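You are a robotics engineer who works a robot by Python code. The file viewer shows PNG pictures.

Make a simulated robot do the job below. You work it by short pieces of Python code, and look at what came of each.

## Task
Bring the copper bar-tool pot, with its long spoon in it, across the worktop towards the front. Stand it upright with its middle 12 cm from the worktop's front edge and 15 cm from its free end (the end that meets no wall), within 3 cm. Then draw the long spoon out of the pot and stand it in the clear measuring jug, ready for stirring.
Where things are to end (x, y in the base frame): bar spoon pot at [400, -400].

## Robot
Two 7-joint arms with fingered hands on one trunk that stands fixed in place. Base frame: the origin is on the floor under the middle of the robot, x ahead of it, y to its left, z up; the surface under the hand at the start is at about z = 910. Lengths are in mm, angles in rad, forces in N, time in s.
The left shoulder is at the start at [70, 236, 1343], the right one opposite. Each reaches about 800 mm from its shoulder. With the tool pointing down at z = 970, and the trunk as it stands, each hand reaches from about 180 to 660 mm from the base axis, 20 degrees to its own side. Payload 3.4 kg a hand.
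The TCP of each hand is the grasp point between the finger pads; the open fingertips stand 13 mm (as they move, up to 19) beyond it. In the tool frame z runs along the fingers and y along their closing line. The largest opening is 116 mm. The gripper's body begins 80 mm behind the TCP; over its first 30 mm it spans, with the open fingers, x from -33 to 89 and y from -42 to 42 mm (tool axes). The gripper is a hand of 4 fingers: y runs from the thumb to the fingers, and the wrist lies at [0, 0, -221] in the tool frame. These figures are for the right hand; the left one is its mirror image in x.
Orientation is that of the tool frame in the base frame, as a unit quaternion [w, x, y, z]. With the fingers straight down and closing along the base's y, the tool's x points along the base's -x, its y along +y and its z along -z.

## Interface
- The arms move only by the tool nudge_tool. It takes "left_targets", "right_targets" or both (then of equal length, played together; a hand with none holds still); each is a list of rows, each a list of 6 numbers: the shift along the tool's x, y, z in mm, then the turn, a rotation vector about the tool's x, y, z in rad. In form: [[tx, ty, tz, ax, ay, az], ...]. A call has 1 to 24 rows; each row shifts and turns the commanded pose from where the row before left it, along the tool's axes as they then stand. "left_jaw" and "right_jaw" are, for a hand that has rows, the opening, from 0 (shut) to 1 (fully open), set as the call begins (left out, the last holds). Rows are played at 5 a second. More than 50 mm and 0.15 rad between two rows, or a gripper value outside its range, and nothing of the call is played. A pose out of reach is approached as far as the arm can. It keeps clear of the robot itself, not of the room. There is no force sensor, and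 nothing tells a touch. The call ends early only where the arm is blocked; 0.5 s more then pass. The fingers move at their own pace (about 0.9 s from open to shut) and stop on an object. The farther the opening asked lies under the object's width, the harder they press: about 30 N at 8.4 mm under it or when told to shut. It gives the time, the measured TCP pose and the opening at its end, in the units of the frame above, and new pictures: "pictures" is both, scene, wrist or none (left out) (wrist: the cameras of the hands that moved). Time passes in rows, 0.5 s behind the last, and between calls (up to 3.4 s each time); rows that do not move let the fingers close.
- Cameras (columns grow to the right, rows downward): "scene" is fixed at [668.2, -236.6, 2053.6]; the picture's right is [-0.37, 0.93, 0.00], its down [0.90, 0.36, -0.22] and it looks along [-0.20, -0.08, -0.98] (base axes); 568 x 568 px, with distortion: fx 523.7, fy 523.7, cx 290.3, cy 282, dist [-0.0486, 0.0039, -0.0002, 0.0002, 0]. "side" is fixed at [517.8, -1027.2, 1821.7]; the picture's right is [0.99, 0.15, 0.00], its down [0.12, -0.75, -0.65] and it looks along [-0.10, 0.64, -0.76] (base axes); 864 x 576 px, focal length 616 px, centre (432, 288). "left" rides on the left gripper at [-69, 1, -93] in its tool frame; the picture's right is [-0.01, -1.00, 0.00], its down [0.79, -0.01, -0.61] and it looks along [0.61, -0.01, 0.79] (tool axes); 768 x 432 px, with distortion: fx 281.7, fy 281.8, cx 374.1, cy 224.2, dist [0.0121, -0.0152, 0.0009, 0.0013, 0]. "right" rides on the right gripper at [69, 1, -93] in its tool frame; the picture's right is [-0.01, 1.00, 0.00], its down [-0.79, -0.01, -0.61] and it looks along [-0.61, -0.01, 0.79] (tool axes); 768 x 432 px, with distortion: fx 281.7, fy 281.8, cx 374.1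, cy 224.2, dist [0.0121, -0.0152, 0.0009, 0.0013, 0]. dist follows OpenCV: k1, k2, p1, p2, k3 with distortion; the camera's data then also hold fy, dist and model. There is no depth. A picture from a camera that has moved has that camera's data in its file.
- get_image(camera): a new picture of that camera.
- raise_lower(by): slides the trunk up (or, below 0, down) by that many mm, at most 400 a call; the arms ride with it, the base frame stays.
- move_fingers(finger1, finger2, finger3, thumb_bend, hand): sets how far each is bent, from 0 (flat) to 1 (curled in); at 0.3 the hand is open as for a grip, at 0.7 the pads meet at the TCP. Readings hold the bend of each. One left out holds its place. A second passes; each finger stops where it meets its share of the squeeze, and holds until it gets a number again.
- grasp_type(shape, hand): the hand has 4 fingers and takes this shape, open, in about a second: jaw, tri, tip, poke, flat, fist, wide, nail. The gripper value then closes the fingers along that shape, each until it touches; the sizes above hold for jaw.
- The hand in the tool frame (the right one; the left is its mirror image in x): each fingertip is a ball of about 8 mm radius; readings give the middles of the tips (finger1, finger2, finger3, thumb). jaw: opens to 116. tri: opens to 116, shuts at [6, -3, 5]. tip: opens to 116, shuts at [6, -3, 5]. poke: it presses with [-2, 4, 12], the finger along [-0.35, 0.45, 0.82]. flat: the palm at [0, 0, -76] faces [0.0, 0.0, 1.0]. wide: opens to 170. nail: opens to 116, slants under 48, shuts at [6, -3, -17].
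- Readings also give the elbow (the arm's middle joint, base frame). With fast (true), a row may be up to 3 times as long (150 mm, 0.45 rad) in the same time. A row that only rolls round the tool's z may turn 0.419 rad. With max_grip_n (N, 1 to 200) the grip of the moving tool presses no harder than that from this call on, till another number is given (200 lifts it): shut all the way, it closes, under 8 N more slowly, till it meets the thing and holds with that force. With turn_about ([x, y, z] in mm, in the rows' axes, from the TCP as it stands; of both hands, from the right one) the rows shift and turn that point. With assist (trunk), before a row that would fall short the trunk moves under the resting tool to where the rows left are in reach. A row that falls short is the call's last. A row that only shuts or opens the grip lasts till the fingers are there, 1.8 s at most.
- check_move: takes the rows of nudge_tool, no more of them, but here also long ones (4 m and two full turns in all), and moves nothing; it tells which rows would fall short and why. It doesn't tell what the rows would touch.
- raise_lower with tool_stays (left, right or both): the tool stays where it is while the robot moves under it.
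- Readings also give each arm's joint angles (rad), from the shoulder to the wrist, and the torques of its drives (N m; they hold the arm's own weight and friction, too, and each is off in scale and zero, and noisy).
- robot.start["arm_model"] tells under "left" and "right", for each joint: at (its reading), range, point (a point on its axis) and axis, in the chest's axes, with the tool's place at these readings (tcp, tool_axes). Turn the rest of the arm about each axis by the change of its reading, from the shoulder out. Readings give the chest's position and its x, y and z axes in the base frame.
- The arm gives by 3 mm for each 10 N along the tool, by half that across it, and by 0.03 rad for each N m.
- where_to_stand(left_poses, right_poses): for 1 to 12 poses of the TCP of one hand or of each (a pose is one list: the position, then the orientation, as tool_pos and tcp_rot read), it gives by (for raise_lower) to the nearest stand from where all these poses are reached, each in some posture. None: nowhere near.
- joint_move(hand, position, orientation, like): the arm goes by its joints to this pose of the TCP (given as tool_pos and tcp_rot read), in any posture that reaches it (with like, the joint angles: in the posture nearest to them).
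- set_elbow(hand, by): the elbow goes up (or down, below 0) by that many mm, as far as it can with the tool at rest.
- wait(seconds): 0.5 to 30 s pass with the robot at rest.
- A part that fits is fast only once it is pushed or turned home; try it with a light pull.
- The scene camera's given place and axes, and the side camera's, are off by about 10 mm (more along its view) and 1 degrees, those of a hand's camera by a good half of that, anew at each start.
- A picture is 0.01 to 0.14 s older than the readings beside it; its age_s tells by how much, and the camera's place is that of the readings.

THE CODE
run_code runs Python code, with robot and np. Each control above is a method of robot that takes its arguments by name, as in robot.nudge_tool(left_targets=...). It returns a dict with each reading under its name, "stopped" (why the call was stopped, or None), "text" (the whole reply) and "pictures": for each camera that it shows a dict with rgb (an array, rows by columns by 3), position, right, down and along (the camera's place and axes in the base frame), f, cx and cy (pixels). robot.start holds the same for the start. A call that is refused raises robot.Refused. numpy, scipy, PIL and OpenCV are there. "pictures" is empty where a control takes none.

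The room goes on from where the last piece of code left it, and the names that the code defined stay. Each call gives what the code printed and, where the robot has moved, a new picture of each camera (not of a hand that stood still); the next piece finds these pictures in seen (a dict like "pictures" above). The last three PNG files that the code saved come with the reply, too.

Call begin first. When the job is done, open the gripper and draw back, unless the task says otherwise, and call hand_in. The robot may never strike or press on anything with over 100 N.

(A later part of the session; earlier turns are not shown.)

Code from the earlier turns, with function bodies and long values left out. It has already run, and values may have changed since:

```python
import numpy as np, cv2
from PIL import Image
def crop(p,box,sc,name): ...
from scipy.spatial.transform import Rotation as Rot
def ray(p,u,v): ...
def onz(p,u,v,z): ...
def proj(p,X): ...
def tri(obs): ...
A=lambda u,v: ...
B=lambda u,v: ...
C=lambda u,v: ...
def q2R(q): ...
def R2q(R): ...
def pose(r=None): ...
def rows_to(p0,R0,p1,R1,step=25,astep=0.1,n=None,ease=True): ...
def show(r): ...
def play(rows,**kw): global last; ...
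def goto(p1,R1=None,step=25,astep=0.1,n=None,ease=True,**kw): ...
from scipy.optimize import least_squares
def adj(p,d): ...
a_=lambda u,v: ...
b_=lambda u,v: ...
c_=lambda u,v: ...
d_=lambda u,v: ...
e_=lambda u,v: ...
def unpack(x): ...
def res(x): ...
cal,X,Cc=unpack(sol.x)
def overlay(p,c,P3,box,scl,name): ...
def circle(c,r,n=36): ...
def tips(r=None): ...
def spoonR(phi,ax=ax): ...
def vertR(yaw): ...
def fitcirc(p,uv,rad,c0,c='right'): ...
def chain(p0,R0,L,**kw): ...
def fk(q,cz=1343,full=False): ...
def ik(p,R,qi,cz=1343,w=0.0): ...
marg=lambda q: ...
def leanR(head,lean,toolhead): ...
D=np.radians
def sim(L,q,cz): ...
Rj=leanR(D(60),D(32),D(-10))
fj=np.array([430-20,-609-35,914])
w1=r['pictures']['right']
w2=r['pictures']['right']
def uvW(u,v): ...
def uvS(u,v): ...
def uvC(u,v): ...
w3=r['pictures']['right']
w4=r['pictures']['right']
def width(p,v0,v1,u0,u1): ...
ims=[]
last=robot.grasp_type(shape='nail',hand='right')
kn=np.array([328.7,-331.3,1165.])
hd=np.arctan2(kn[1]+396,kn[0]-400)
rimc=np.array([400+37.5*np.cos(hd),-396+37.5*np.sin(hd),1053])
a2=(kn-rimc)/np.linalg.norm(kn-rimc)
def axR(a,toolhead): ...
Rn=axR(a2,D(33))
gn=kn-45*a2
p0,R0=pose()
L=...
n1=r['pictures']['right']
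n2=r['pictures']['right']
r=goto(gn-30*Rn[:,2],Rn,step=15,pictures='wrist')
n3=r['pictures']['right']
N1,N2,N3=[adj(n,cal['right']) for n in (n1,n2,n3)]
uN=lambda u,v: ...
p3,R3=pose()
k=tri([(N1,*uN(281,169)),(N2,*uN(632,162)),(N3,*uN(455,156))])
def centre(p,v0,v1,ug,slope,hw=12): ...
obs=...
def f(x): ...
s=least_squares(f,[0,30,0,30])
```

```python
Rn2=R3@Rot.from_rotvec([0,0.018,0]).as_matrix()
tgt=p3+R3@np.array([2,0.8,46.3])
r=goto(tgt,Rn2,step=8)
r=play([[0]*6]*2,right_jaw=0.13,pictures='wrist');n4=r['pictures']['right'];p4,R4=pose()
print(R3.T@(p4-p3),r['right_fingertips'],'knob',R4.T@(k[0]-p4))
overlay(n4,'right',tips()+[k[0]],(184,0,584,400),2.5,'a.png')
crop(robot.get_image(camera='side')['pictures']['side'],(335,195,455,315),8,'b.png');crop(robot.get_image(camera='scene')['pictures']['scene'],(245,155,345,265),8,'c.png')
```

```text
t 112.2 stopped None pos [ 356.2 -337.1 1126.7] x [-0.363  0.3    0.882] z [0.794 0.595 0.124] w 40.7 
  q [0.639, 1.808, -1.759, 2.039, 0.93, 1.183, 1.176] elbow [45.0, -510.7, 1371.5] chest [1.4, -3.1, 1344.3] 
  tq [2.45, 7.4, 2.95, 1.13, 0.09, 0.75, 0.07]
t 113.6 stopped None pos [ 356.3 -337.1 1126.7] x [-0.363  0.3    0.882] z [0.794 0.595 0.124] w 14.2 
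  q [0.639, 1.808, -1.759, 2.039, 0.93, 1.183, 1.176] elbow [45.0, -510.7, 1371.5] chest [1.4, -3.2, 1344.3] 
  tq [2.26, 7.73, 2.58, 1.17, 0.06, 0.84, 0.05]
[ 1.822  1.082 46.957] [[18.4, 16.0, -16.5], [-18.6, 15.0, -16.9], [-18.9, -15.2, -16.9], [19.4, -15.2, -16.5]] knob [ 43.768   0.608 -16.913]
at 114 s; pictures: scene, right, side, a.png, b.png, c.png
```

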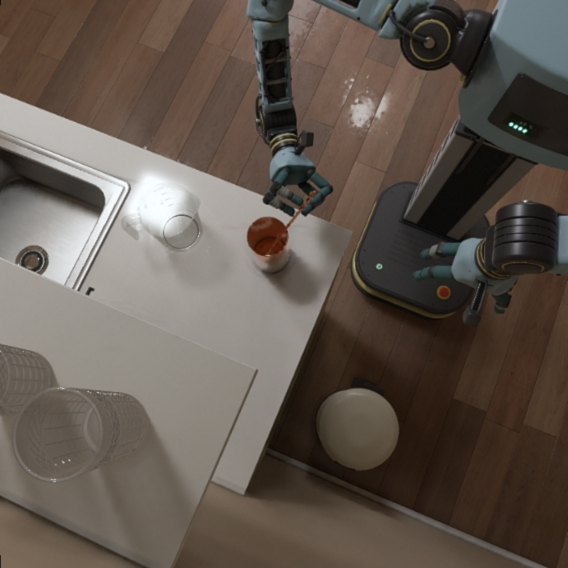

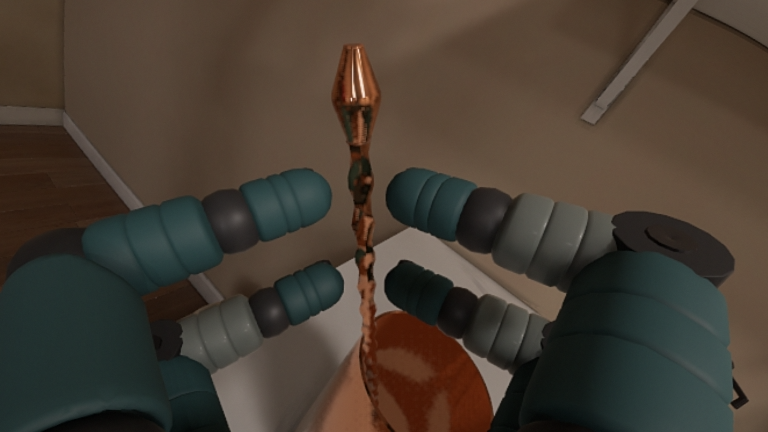

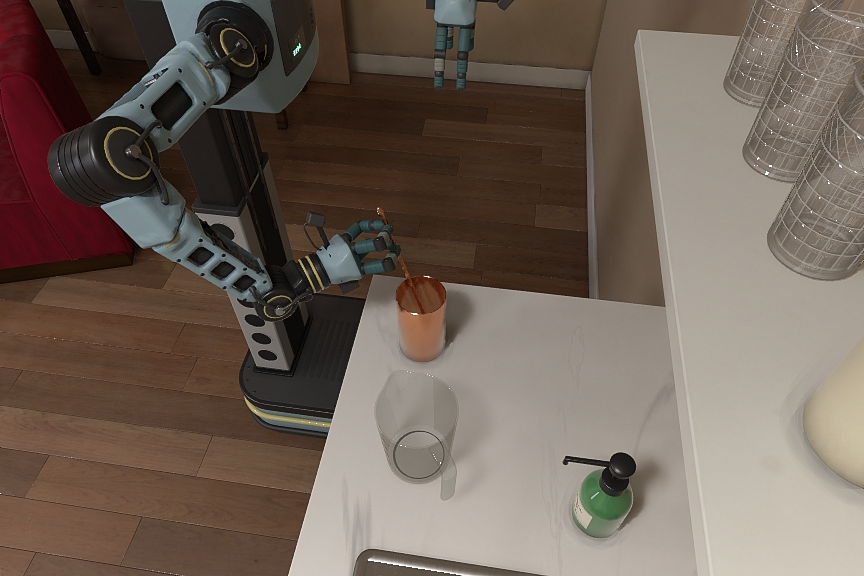

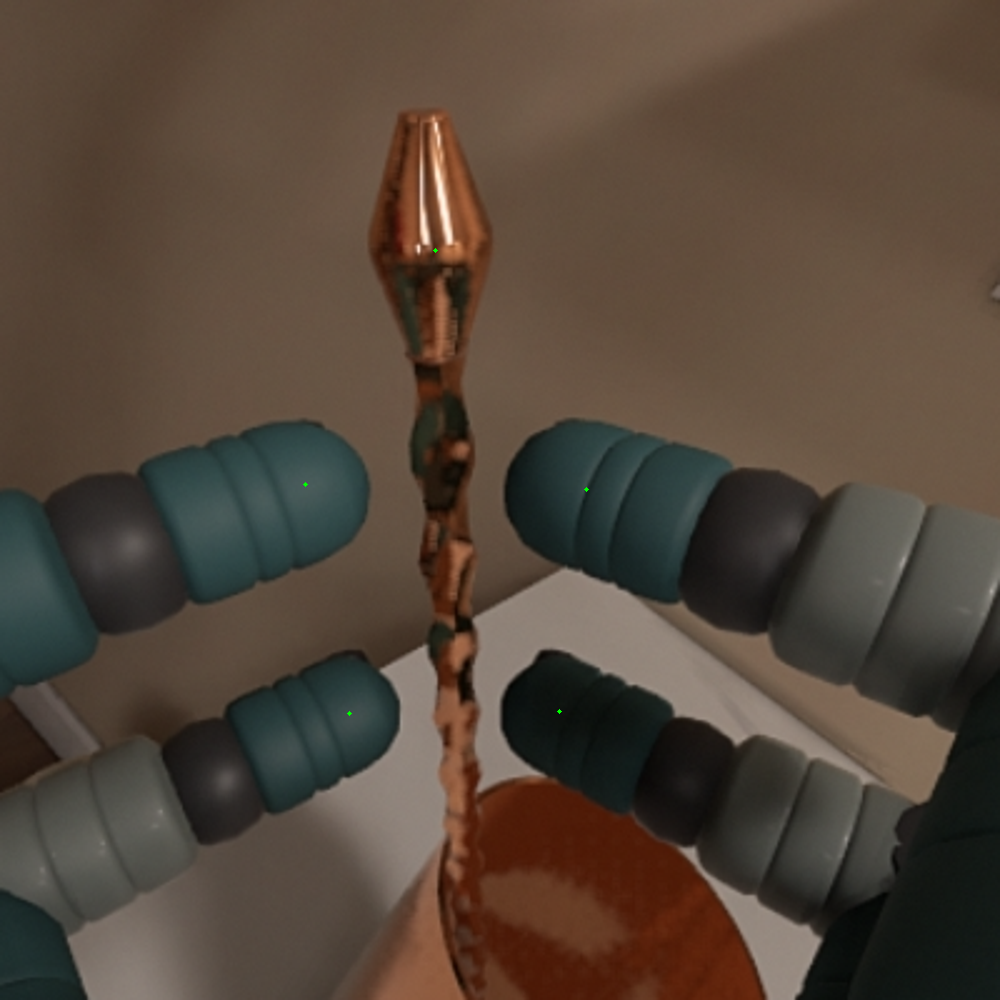

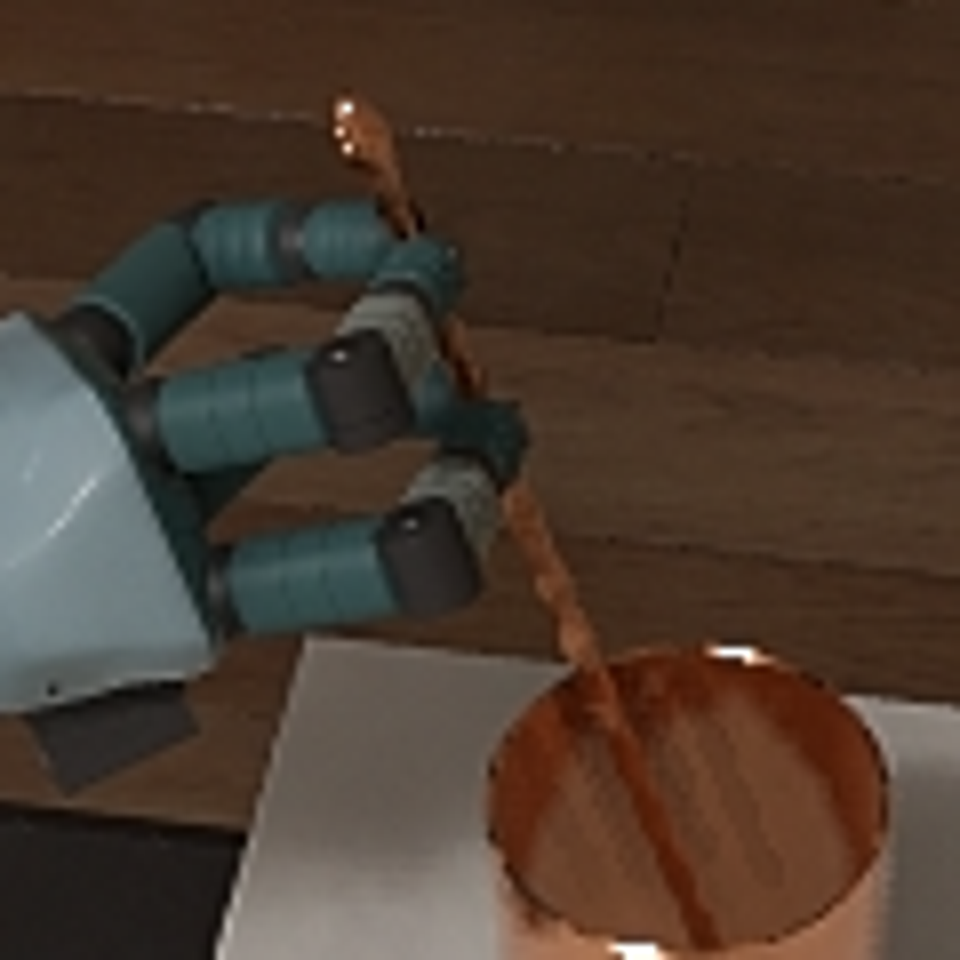

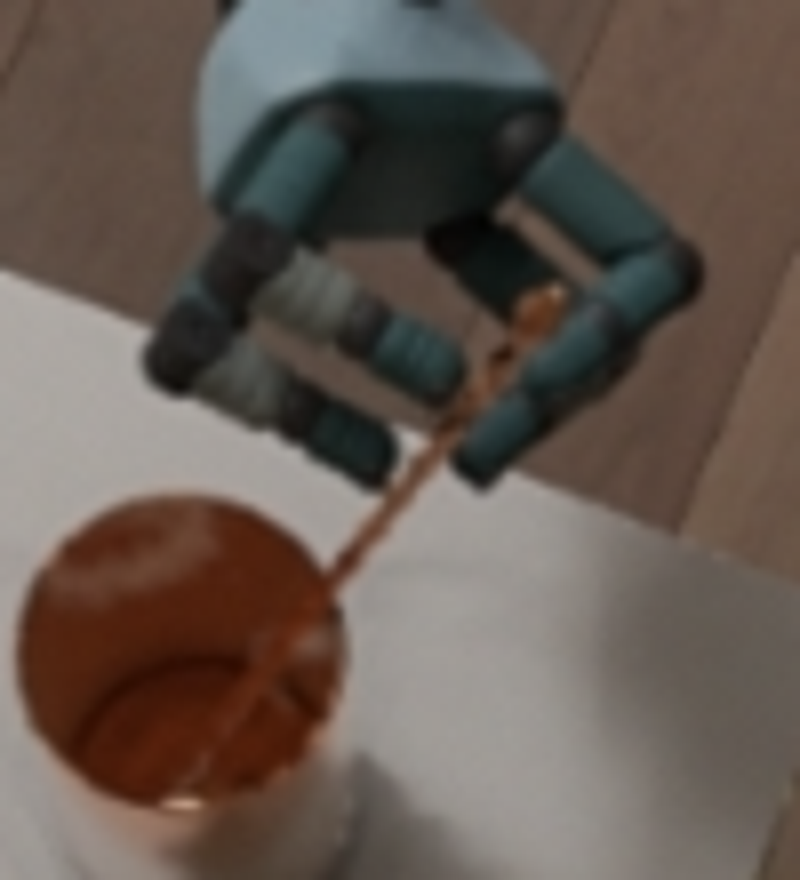

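```python
ims=[n4]
for j,n in ((0.06,2),(0.02,4),(None,5)):
    kw={} if j is None else dict(right_jaw=j,max_grip_n=4)
    last=robot.nudge_tool(right_targets=[[0]*6]*n,pictures='wrist',**kw);print(last['clock'],j,last['right_fingertips'],last['right_grip_width']);ims.append(last['pictures']['right'])
def strip(ims,name='a.png',box=(284,20,444,400),sc=2.5):
    a=np.hstack([i['rgb'][box[1]:box[3],box[0]:box[2]] for i in ims]);Image.fromarray(a).resize((int(a.shape[1]*sc),int(a.shape[0]*sc)),Image.BICUBIC).save(name)
strip(ims)
```

```text
115.2 0.06 [[19.2, 11.0, -16.5], [-18.5, 11.2, -16.9], [-18.6, -10.7, -16.8], [19.2, -10.8, -17.1]] 6.7
116.5 0.02 [[18.6, 9.5, -18.1], [-19.0, 9.1, -17.7], [-18.6, -8.6, -17.7], [19.2, -8.7, -17.5]] 2.2
117.5 None [[19.2, 9.8, -16.6], [-19.3, 8.4, -17.5], [-18.6, -8.6, -17.7], [19.2, -8.7, -17.5]] 1.9
at 118 s; pictures: scene, right, side, a.png
```

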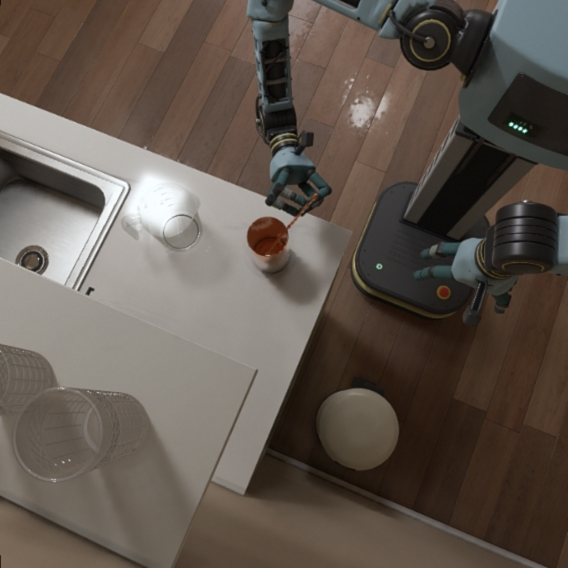

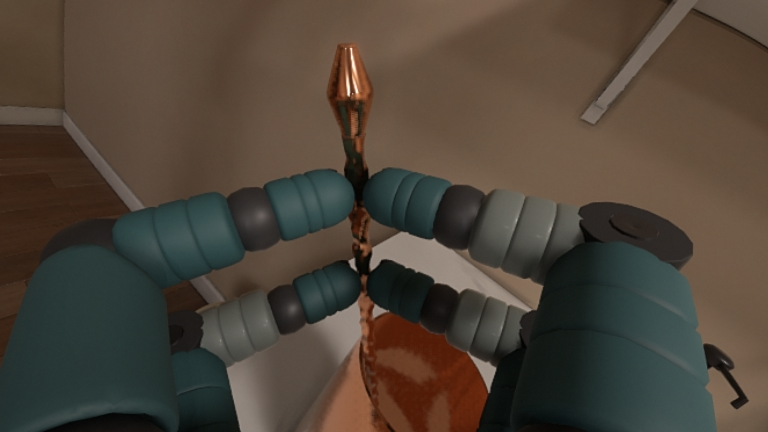

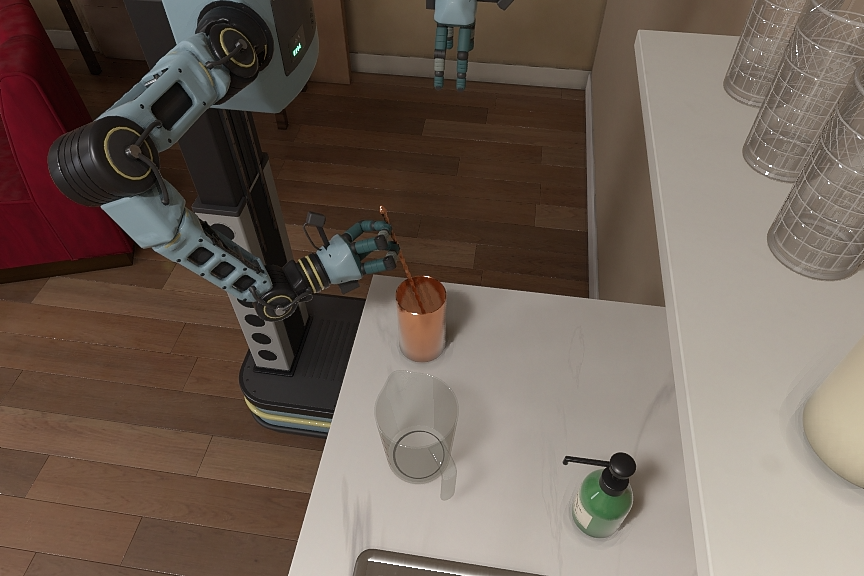

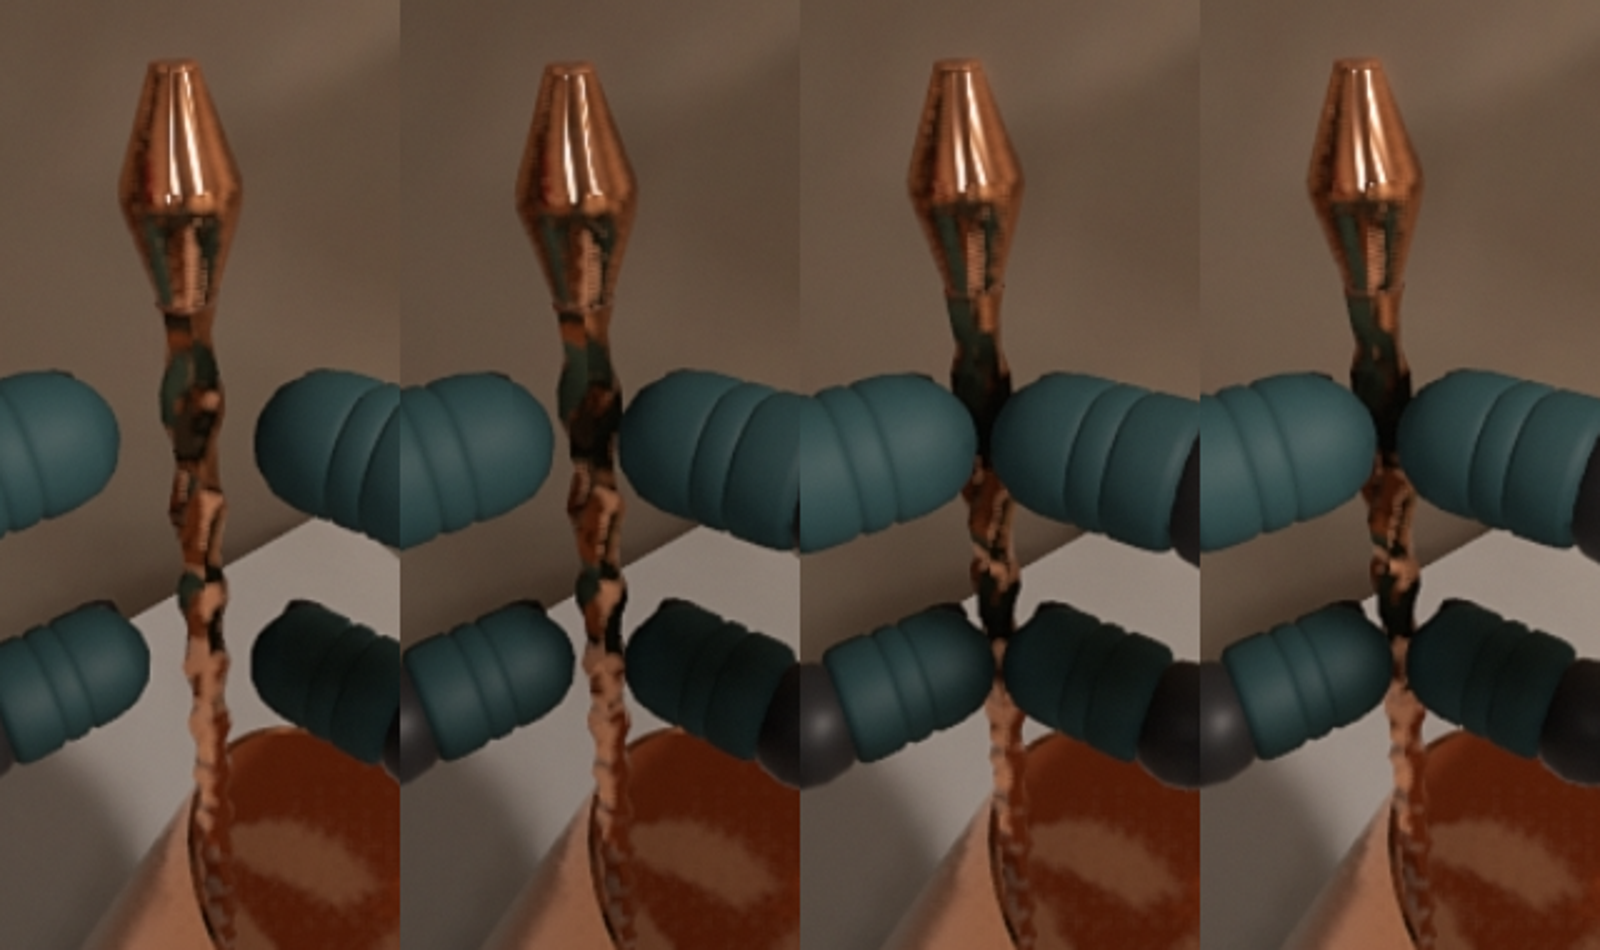

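```python
r=play([[0]*6]*4,right_jaw=0.2,pictures='wrist');n5=r['pictures']['right']
def knobfit(p,box=(300,20,430,150),show_=None):
    im=p['rgb'].astype(float)[box[1]:box[3],box[0]:box[2]]
    big=cv2.resize(im,None,fx=4,fy=4,interpolation=cv2.INTER_CUBIC)
    f_=np.clip(big[...,0],1,None); ch=(big[...,0]-big[...,2])/(big.sum(2)+1)
    bg=np.median(np.concatenate([big[:,:30],big[:,-30:]],1),axis=1)[:,None,:]
    dist=np.linalg.norm(big-bg,axis=2);m=(dist>16).astype(np.uint8)
    m=cv2.morphologyEx(m,cv2.MORPH_CLOSE,np.ones((9,9),np.uint8))
    n,lab,st,_=cv2.connectedComponentsWithStats(m);m=lab==1+np.argmax(st[1:,4])
    Ls=np.array([[v,np.where(m[v])[0].min(),np.where(m[v])[0].max()+1] for v in range(m.shape[0]) if m[v].any()])
    w=np.convolve(Ls[:,2]-Ls[:,1],np.ones(9)/9,'same');i=np.argmax(w);ii=np.where(w>w[i]-3)[0];i=int(ii.mean())
    return dict(u=box[0]+(Ls[i,1]+Ls[i,2])/8-.5,v=box[1]+Ls[i,0]/4-.4,w=w.max()/4,top=box[1]+Ls[0,0]/4)
def knob3(p,Dk,**kw):
    kf=knobfit(p,**kw);q=adj(p,cal['right']);o,rr=ray(q,kf['u'],kf['v']);d=Dk*281.7/kf['w'];return o+rr*d/(rr@q['along']),kf
for n in (n3,n4,*ims[1:],n5):
    X_,kf=knob3(n,11.07);print(kf,X_,R4.T@(X_-p4))
strip([n4,ims[-1],n5])
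```

```text
t 118.9 stopped None pos [ 356.3 -337.1 1126.7] x [-0.363  0.3    0.882] z [0.794 0.595 0.124] w 23.1 
  q [0.639, 1.808, -1.759, 2.039, 0.93, 1.183, 1.176] elbow [45.0, -510.7, 1371.5] chest [1.4, -3.2, 1344.3] 
  tq [2.25, 8.02, 2.73, 1.2, 0.09, 0.83, 0.04]
{'u': np.float64(364.5), 'v': np.float64(58.6), 'w': np.float64(33.75), 'top': np.float64(26.25)} [ 321.851 -338.648 1164.177] [ 45.097   1.349 -23.624]
{'u': np.float64(355.875), 'v': np.float64(95.85), 'w': np.float64(50.13888888888889), 'top': np.float64(43.5)} [ 326.904 -333.925 1164.004] [ 44.528   0.214 -16.823]
{'u': np.float64(354.25), 'v': np.float64(96.6), 'w': np.float64(49.47222222222222), 'top': np.float64(44.5)} [ 327.338 -333.231 1163.708] [ 44.318  -0.226 -16.101]
{'u': np.float64(350.0), 'v': np.float64(92.6), 'w': np.float64(47.55555555555556), 'top': np.float64(42.25)} [ 329.324 -330.37  1163.557] [ 44.322  -1.458 -12.841]
{'u': np.float64(349.875), 'v': np.float64(92.6), 'w': np.float64(47.75000000000001), 'top': np.float64(42.0)} [ 329.073 -330.525 1163.589] [ 44.395  -1.45  -13.128]
{'u': np.float64(349.5), 'v': np.float64(92.1), 'w': np.float64(47.083333333333336), 'top': np.float64(43.25)} [ 329.983 -329.791 1163.522] [ 44.226  -1.585 -11.977]
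at 119 s; pictures: scene, right, side, a.png
```

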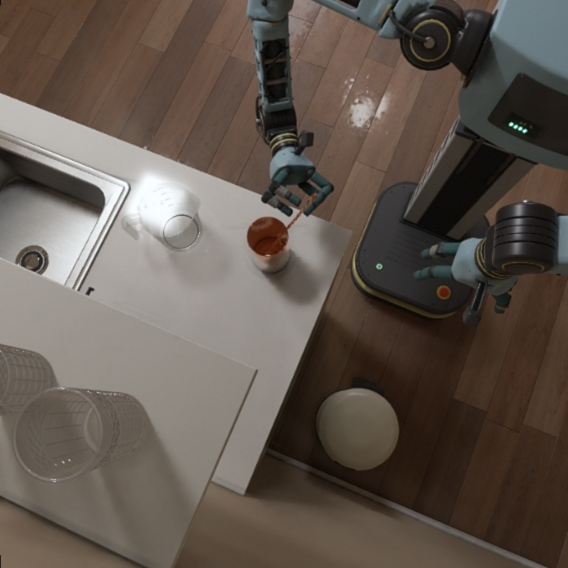

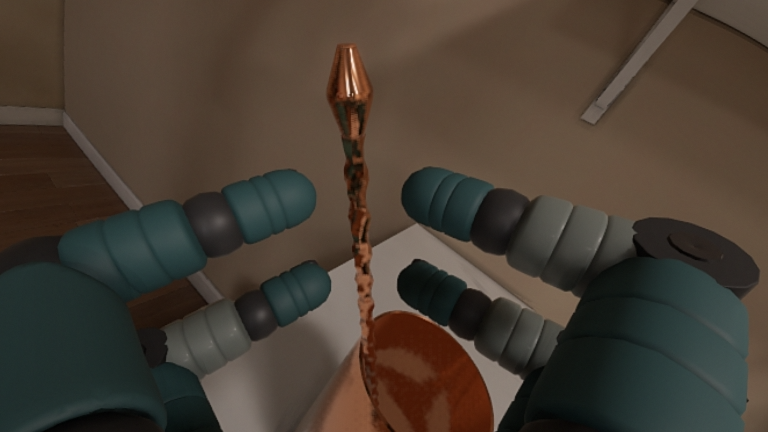

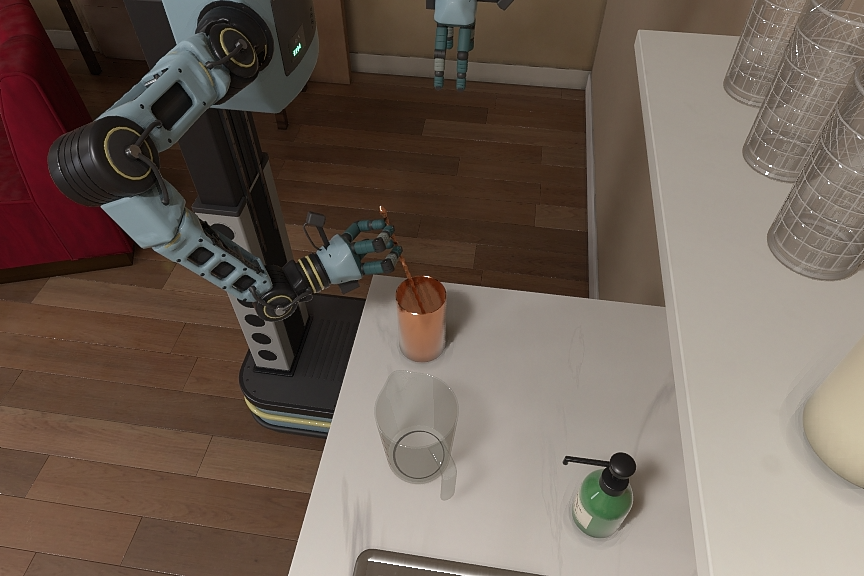

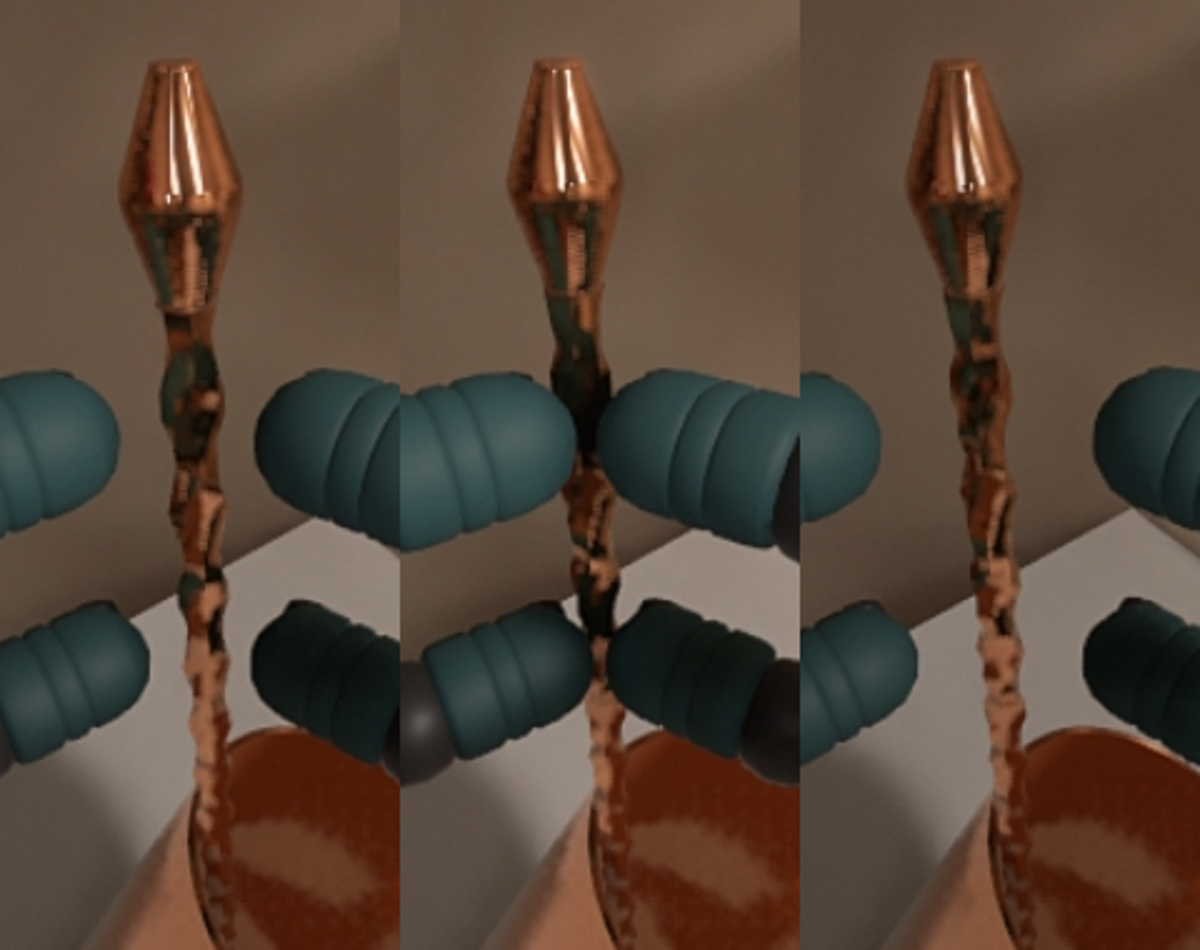

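```python
r=play([[0]*6]*2,right_jaw=0.3)
kn=np.array([329.6,-330.1,1163.6]);hd=np.arctan2(kn[1]+396,kn[0]-400)
rimc=np.array([400+37*np.cos(hd),-396+37*np.sin(hd),1053]);a2=(kn-rimc)/np.linalg.norm(kn-rimc);print(np.degrees(hd),a2)
Rn=axR(a2,hd-np.pi/2)
tgt=kn-Rn@np.array([44,-1.0,-17.3])
r=goto(tgt,Rn,step=4,astep=0.04,pictures='wrist');n6=r['pictures']['right'];p6,R6=pose()
X_,kf=knob3(n6,11.07);print(kf,X_,R6.T@(X_-p6))
line=[kn-t*a2 for t in range(0,281,10)]
overlay(n6,'right',line[:14],(184,0,584,400),2.5,'a.png')
overlay(robot.get_image(camera='side')['pictures']['side'],'side',line[:21],(335,195,455,325),8,'b.png');overlay(robot.get_image(camera='scene')['pictures']['scene'],'scene',line,(240,165,340,275),8,'c.png')
```

```text
t 119.9 stopped None pos [ 356.3 -337.1 1126.7] x [-0.363  0.3    0.882] z [0.794 0.595 0.124] w 33.3 
  q [0.639, 1.808, -1.759, 2.039, 0.93, 1.183, 1.176] elbow [45.0, -510.7, 1371.5] chest [1.4, -3.2, 1344.3] 
  tq [2.24, 7.92, 2.86, 1.05, 0.05, 0.84, 0.05]
136.89095663212598 [-0.346  0.323  0.881]
t 122.2 stopped None pos [ 355.5 -332.1 1126.8] x [-0.342  0.326  0.881] z [ 0.687  0.727 -0.002] w 33.3 
  q [0.618, 1.861, -1.628, 2.005, 0.702, 1.079, 1.405] elbow [38.4, -506.0, 1385.2] chest [1.5, -3.2, 1344.3] 
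  tq [2.16, 7.95, 3.01, 0.64, 0.23, 0.86, 0.04]
{'u': np.float64(374.0), 'v': np.float64(99.85), 'w': np.float64(87.02777777777777), 'top': np.float64(20.0)} [ 311.291 -352.332 1172.489] [ 48.8     5.476 -45.165]
at 122 s; pictures: scene, right, side, a.png, b.png, c.png
```

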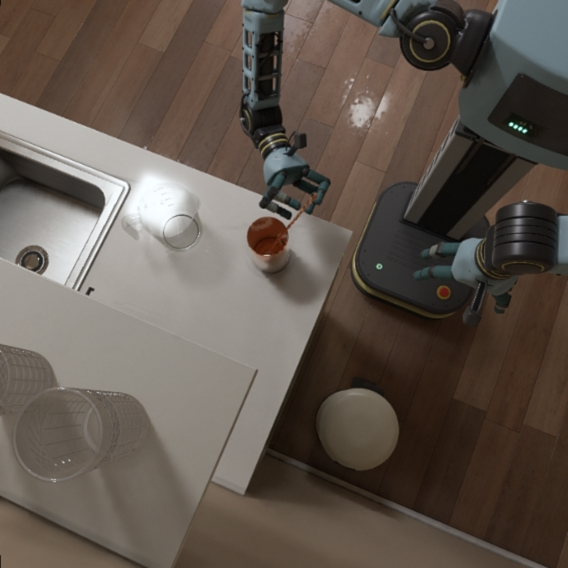

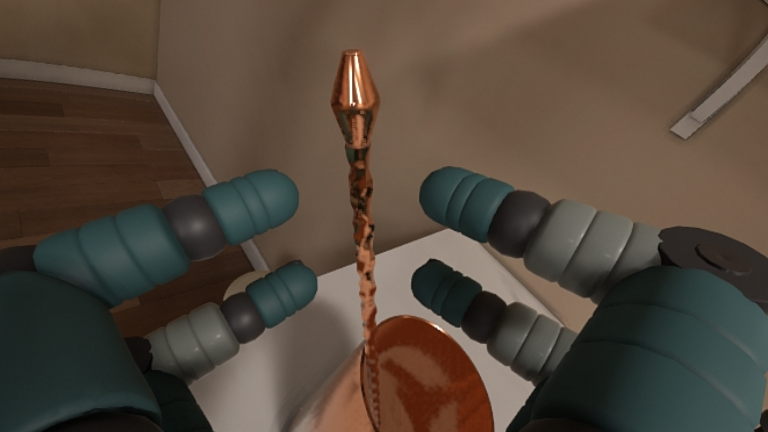

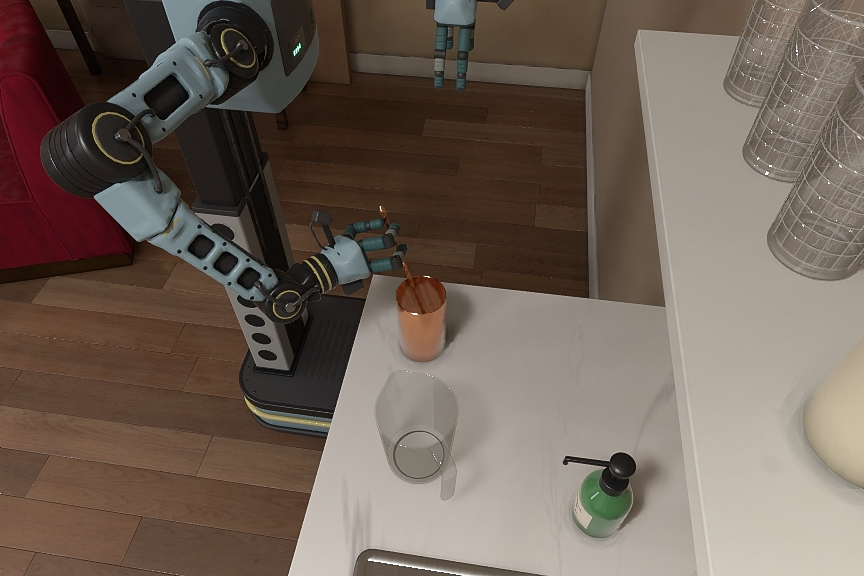

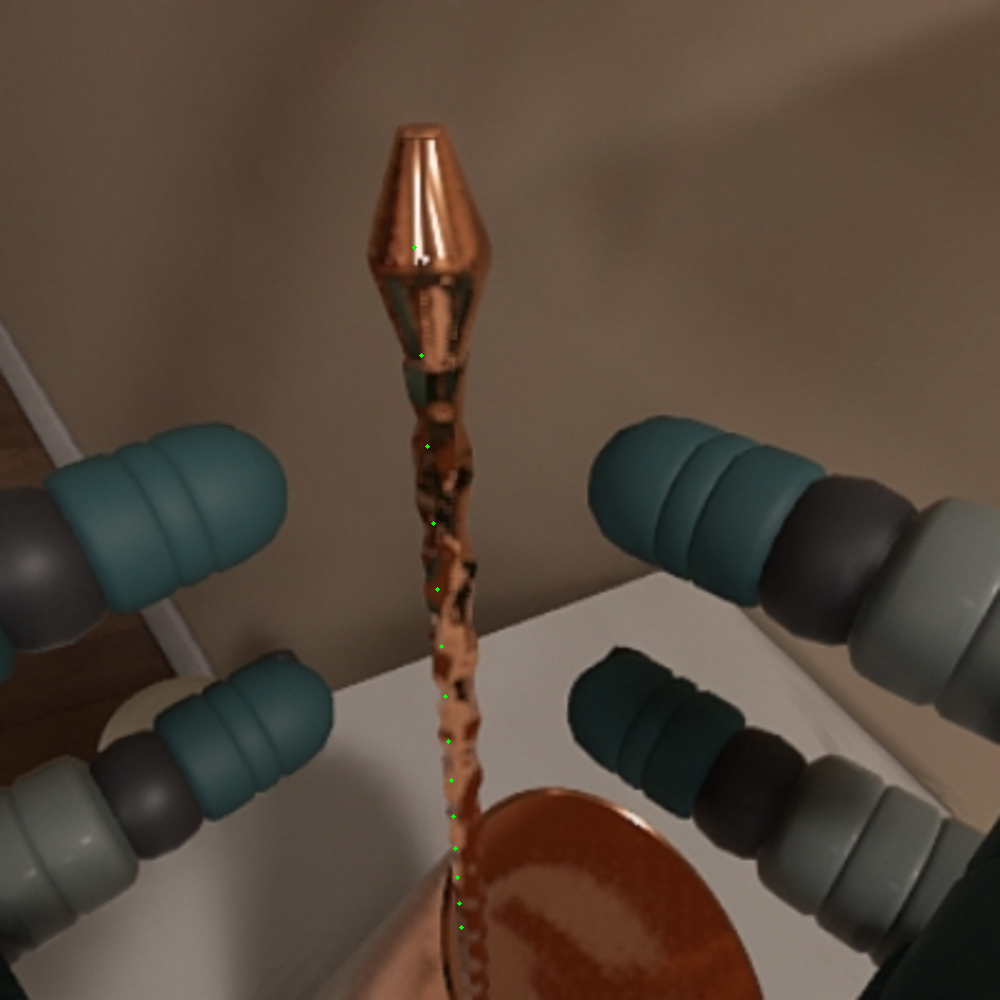

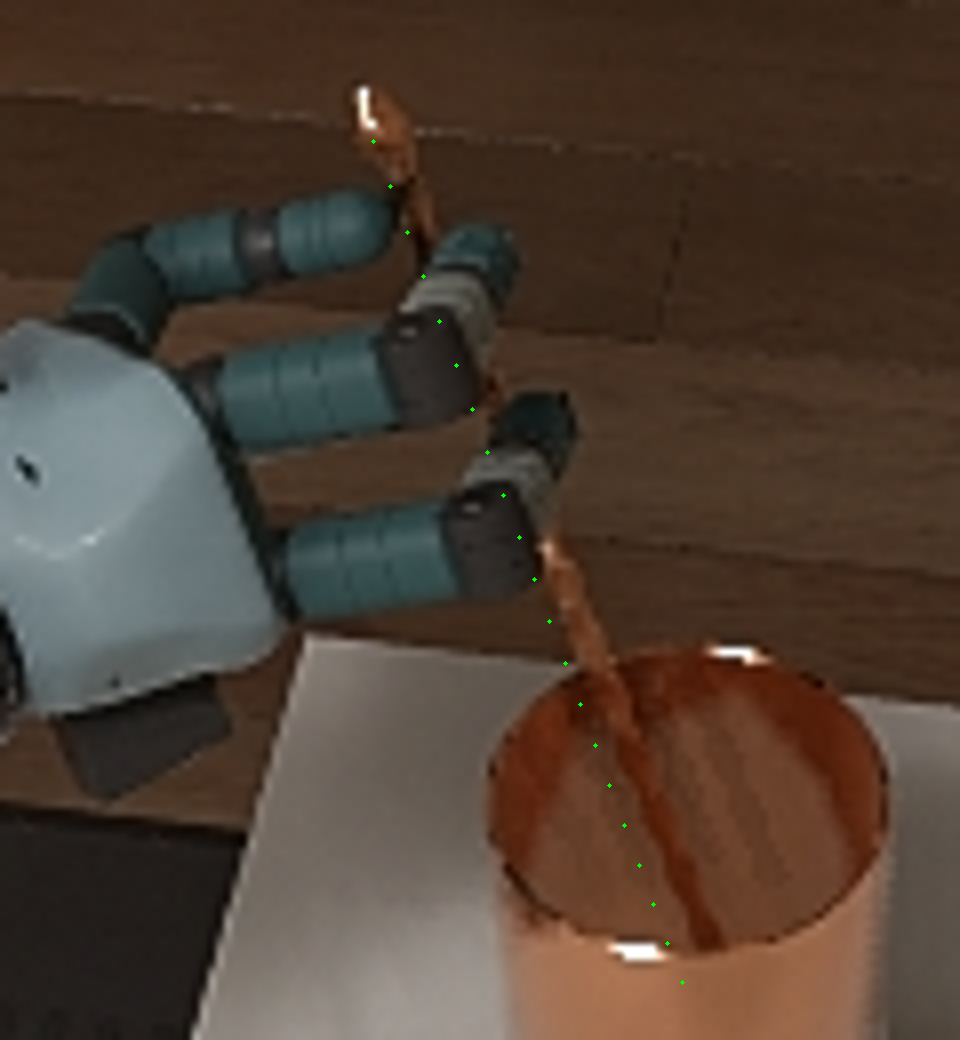

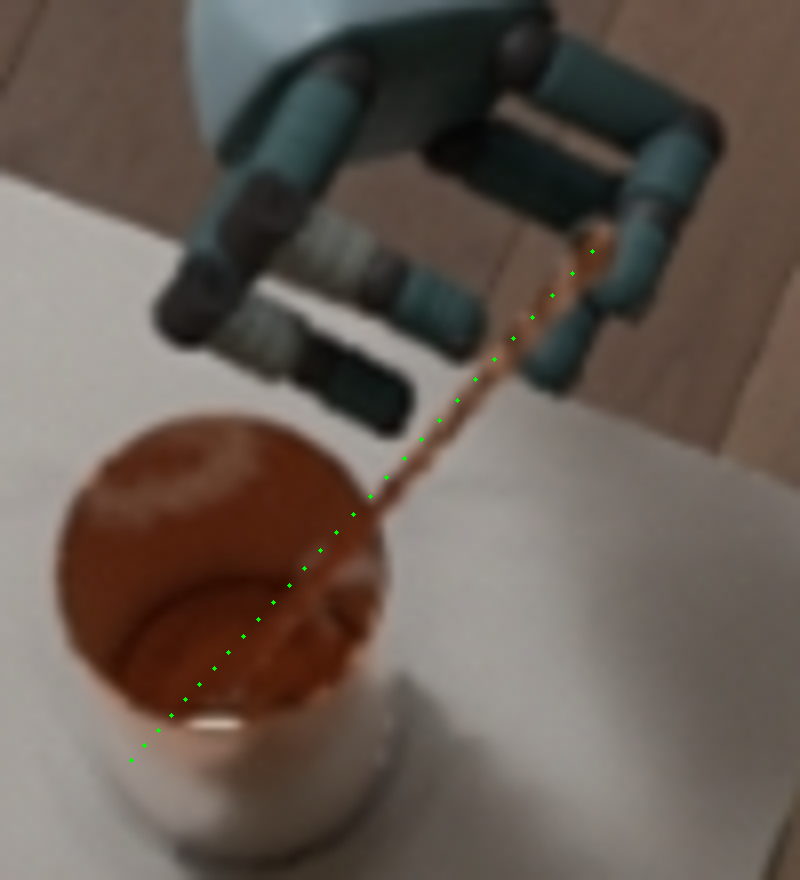

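```python
def knobfit(p,box=(290,20,430,150)):
    im=p['rgb'].astype(float)[box[1]:box[3],box[0]:box[2]]
    big=cv2.resize(im,None,fx=4,fy=4,interpolation=cv2.INTER_CUBIC)
    ch=(big[...,0]-big[...,2])/(big.sum(2)+1)
    m=((ch>0.21)|(big.min(2)>170)|(big.sum(2)<130)).astype(np.uint8)
    m=cv2.morphologyEx(m,cv2.MORPH_CLOSE,np.ones((13,13),np.uint8))
    n,lab,st,_=cv2.connectedComponentsWithStats(m);m=lab==1+np.argmax(st[1:,4])
    Ls=np.array([[v,np.where(m[v])[0].min(),np.where(m[v])[0].max()+1] for v in range(m.shape[0]) if m[v].any()])
    w=np.convolve(Ls[:,2]-Ls[:,1],np.ones(9)/9,'same');i=np.argmax(w);ii=np.where(w>w[i]-4)[0];i=int(ii.mean())
    return dict(u=float(box[0]+(Ls[i,1]+Ls[i,2])/8-.5),v=float(box[1]+Ls[i,0]/4-.4),w=round(float(w.max()/4),2),top=float(box[1]+Ls[0,0]/4))
def knobtool(p,Dk=11.07):
    X_,kf=knob3(p,Dk)
    q=adj(n6,cal['right']);Mc=R6.T@np.c_[q['right'],q['down'],q['along']];oc=R6.T@(q['position']-p6)
    q=adj(p,cal['right']);return (oc+Mc@(np.c_[q['right'],q['down'],q['along']].T@(X_-q['position']))).round(1),kf
for n in (w1,w2,w3,w4,n3,n4,n5,n6): print(knobtool(n))
```

```text
(array([44. ,  0.9, 67. ]), {'u': 366.0, 'v': 44.85, 'w': 24.5, 'top': 20.0})
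(array([41.7,  1.6, 30.8]), {'u': 365.125, 'v': 64.1, 'w': 31.14, 'top': 30.0})
(array([40.4,  0.8,  3.1]), {'u': 359.25, 'v': 85.85, 'w': 39.39, 'top': 44.0})
(array([40.2, -0.2,  5.7]), {'u': 356.25, 'v': 84.6, 'w': 38.33, 'top': 43.0})
(array([43.2,  1.9, 27.3]), {'u': 365.5, 'v': 60.85, 'w': 32.33, 'top': 26.5})
(array([ 42.5,   1.1, -16.9]), {'u': 355.875, 'v': 96.1, 'w': 50.25, 'top': 43.25})
(array([ 42.2,  -0.7, -12.2]), {'u': 349.375, 'v': 92.6, 'w': 47.25, 'top': 42.75})
(array([ 41.5,   0.9, -16.9]), {'u': 355.125, 'v': 101.1, 'w': 49.75, 'top': 49.0})
at 122 s; pictures: none, as the robot has not moved
```

```python
dR=Rot.from_rotvec([0,0.037,-0.014]).as_matrix();piv=np.array([42,0,-17.])
sh=piv-dR@piv+np.array([0,0.85,0.6])
print(sh)
last=robot.nudge_tool(right_targets=[[float(a) for a in np.r_[sh/2,0,0.0185,-0.007]]]*2+[[0]*6]*2,right_jaw=0.1,pictures='wrist');show(last)
n7=last['pictures']['right'];print(knobtool(n7),last['right_fingertips'],Rot.from_matrix(R6.T@pose()[1]).as_rotvec(),R6.T@(pose()[0]-p6))
crop(n7,(284,20,444,340),4,'a.png')
```

```text
[0.662 1.433 2.142]
t 123.6 stopped None pos [ 359.2 -331.7 1128.4] x [-0.377  0.305  0.875] z [0.675 0.737 0.035] w 11.6 
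  q [0.621, 1.829, -1.628, 1.974, 0.696, 1.117, 1.398] elbow [42.7, -507.2, 1378.4] chest [1.5, -3.3, 1344.3] 
  tq [3.01, 8.23, 3.45, 0.96, 0.29, 0.71, 0.0]
(array([ 41.6,  -0.9, -17.5]), {'u': 346.75, 'v': 101.35, 'w': 50.14, 'top': 48.75}) [[18.5, 14.2, -17.0], [-19.5, 14.2, -16.7], [-19.0, -14.3, -17.3], [18.8, -14.1, -17.1]] [-0.004  0.04  -0.013] [0.274 2.887 2.828]
at 124 s; pictures: scene, right, side, a.png
```

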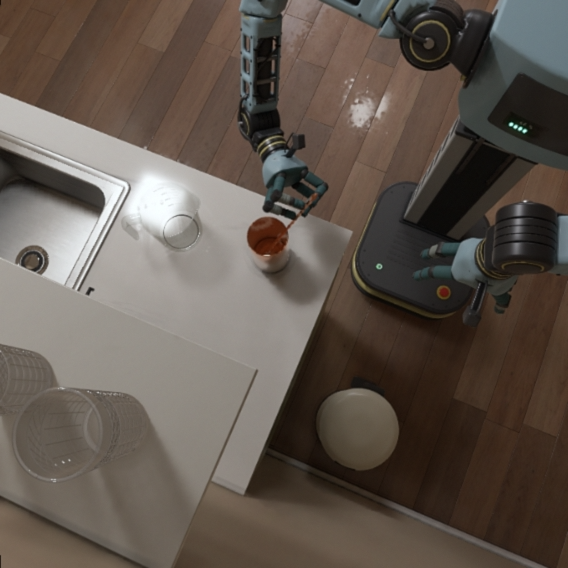

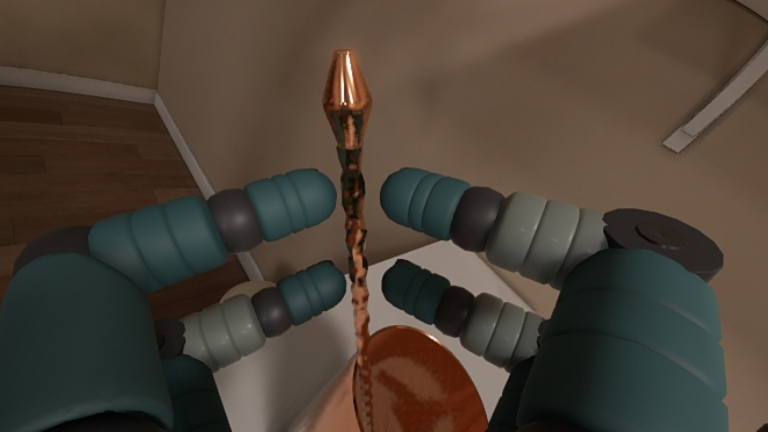

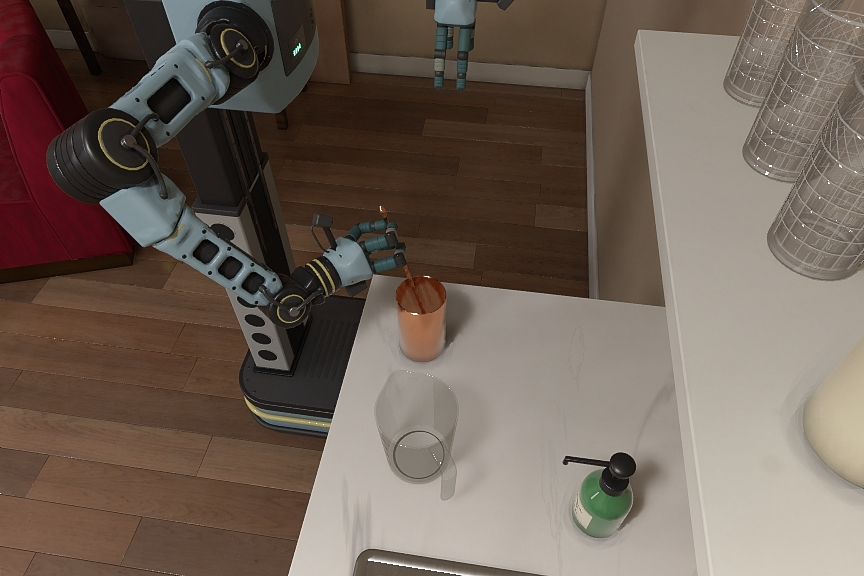

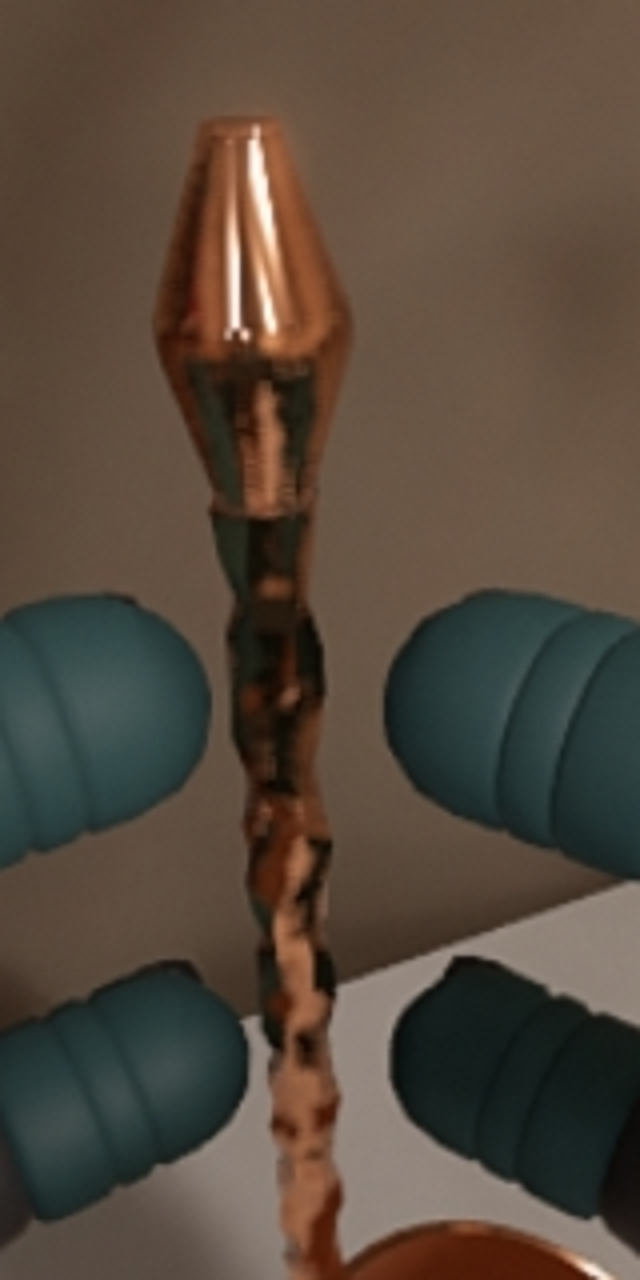

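```python
ims=[n7]
for j,n in ((0.025,2),(0.0,2),(None,5)):
    kw={} if j is None else dict(right_jaw=j,max_grip_n=4)
    last=robot.nudge_tool(right_targets=[[0]*6]*n,pictures='wrist',**kw);ims.append(last['pictures']['right']);kt=knobtool(ims[-1]);print(last['clock'],j,last['right_fingertips'],last['right_grip_width'],kt)
    if abs(kt[0][2]+17.5)>3.5: break
strip(ims)
```

```text
124.5 0.025 [[18.7, 10.1, -17.7], [-18.7, 9.7, -18.5], [-17.5, -10.2, -17.9], [18.2, -10.3, -18.4]] 5.4 (array([ 41.4,   0.7, -19.8]), {'u': 353.25, 'v': 105.1, 'w': 51.61, 'top': 51.5})
125.1 0.0 [[19.0, 9.2, -18.2], [-18.7, 8.9, -17.9], [-17.5, -10.2, -17.9], [18.2, -10.3, -18.4]] 4.6 (array([ 41.4,   0.7, -19.9]), {'u': 353.25, 'v': 105.1, 'w': 51.67, 'top': 51.5})
126.3 None [[19.0, 9.2, -18.2], [-18.7, 8.9, -17.9], [-17.5, -10.2, -17.9], [18.2, -10.3, -18.4]] 4.7 (array([ 41.5,   0.7, -19.8]), {'u': 353.25, 'v': 104.85, 'w': 51.64, 'top': 51.5})
at 126 s; pictures: scene, right, side, a.png
```

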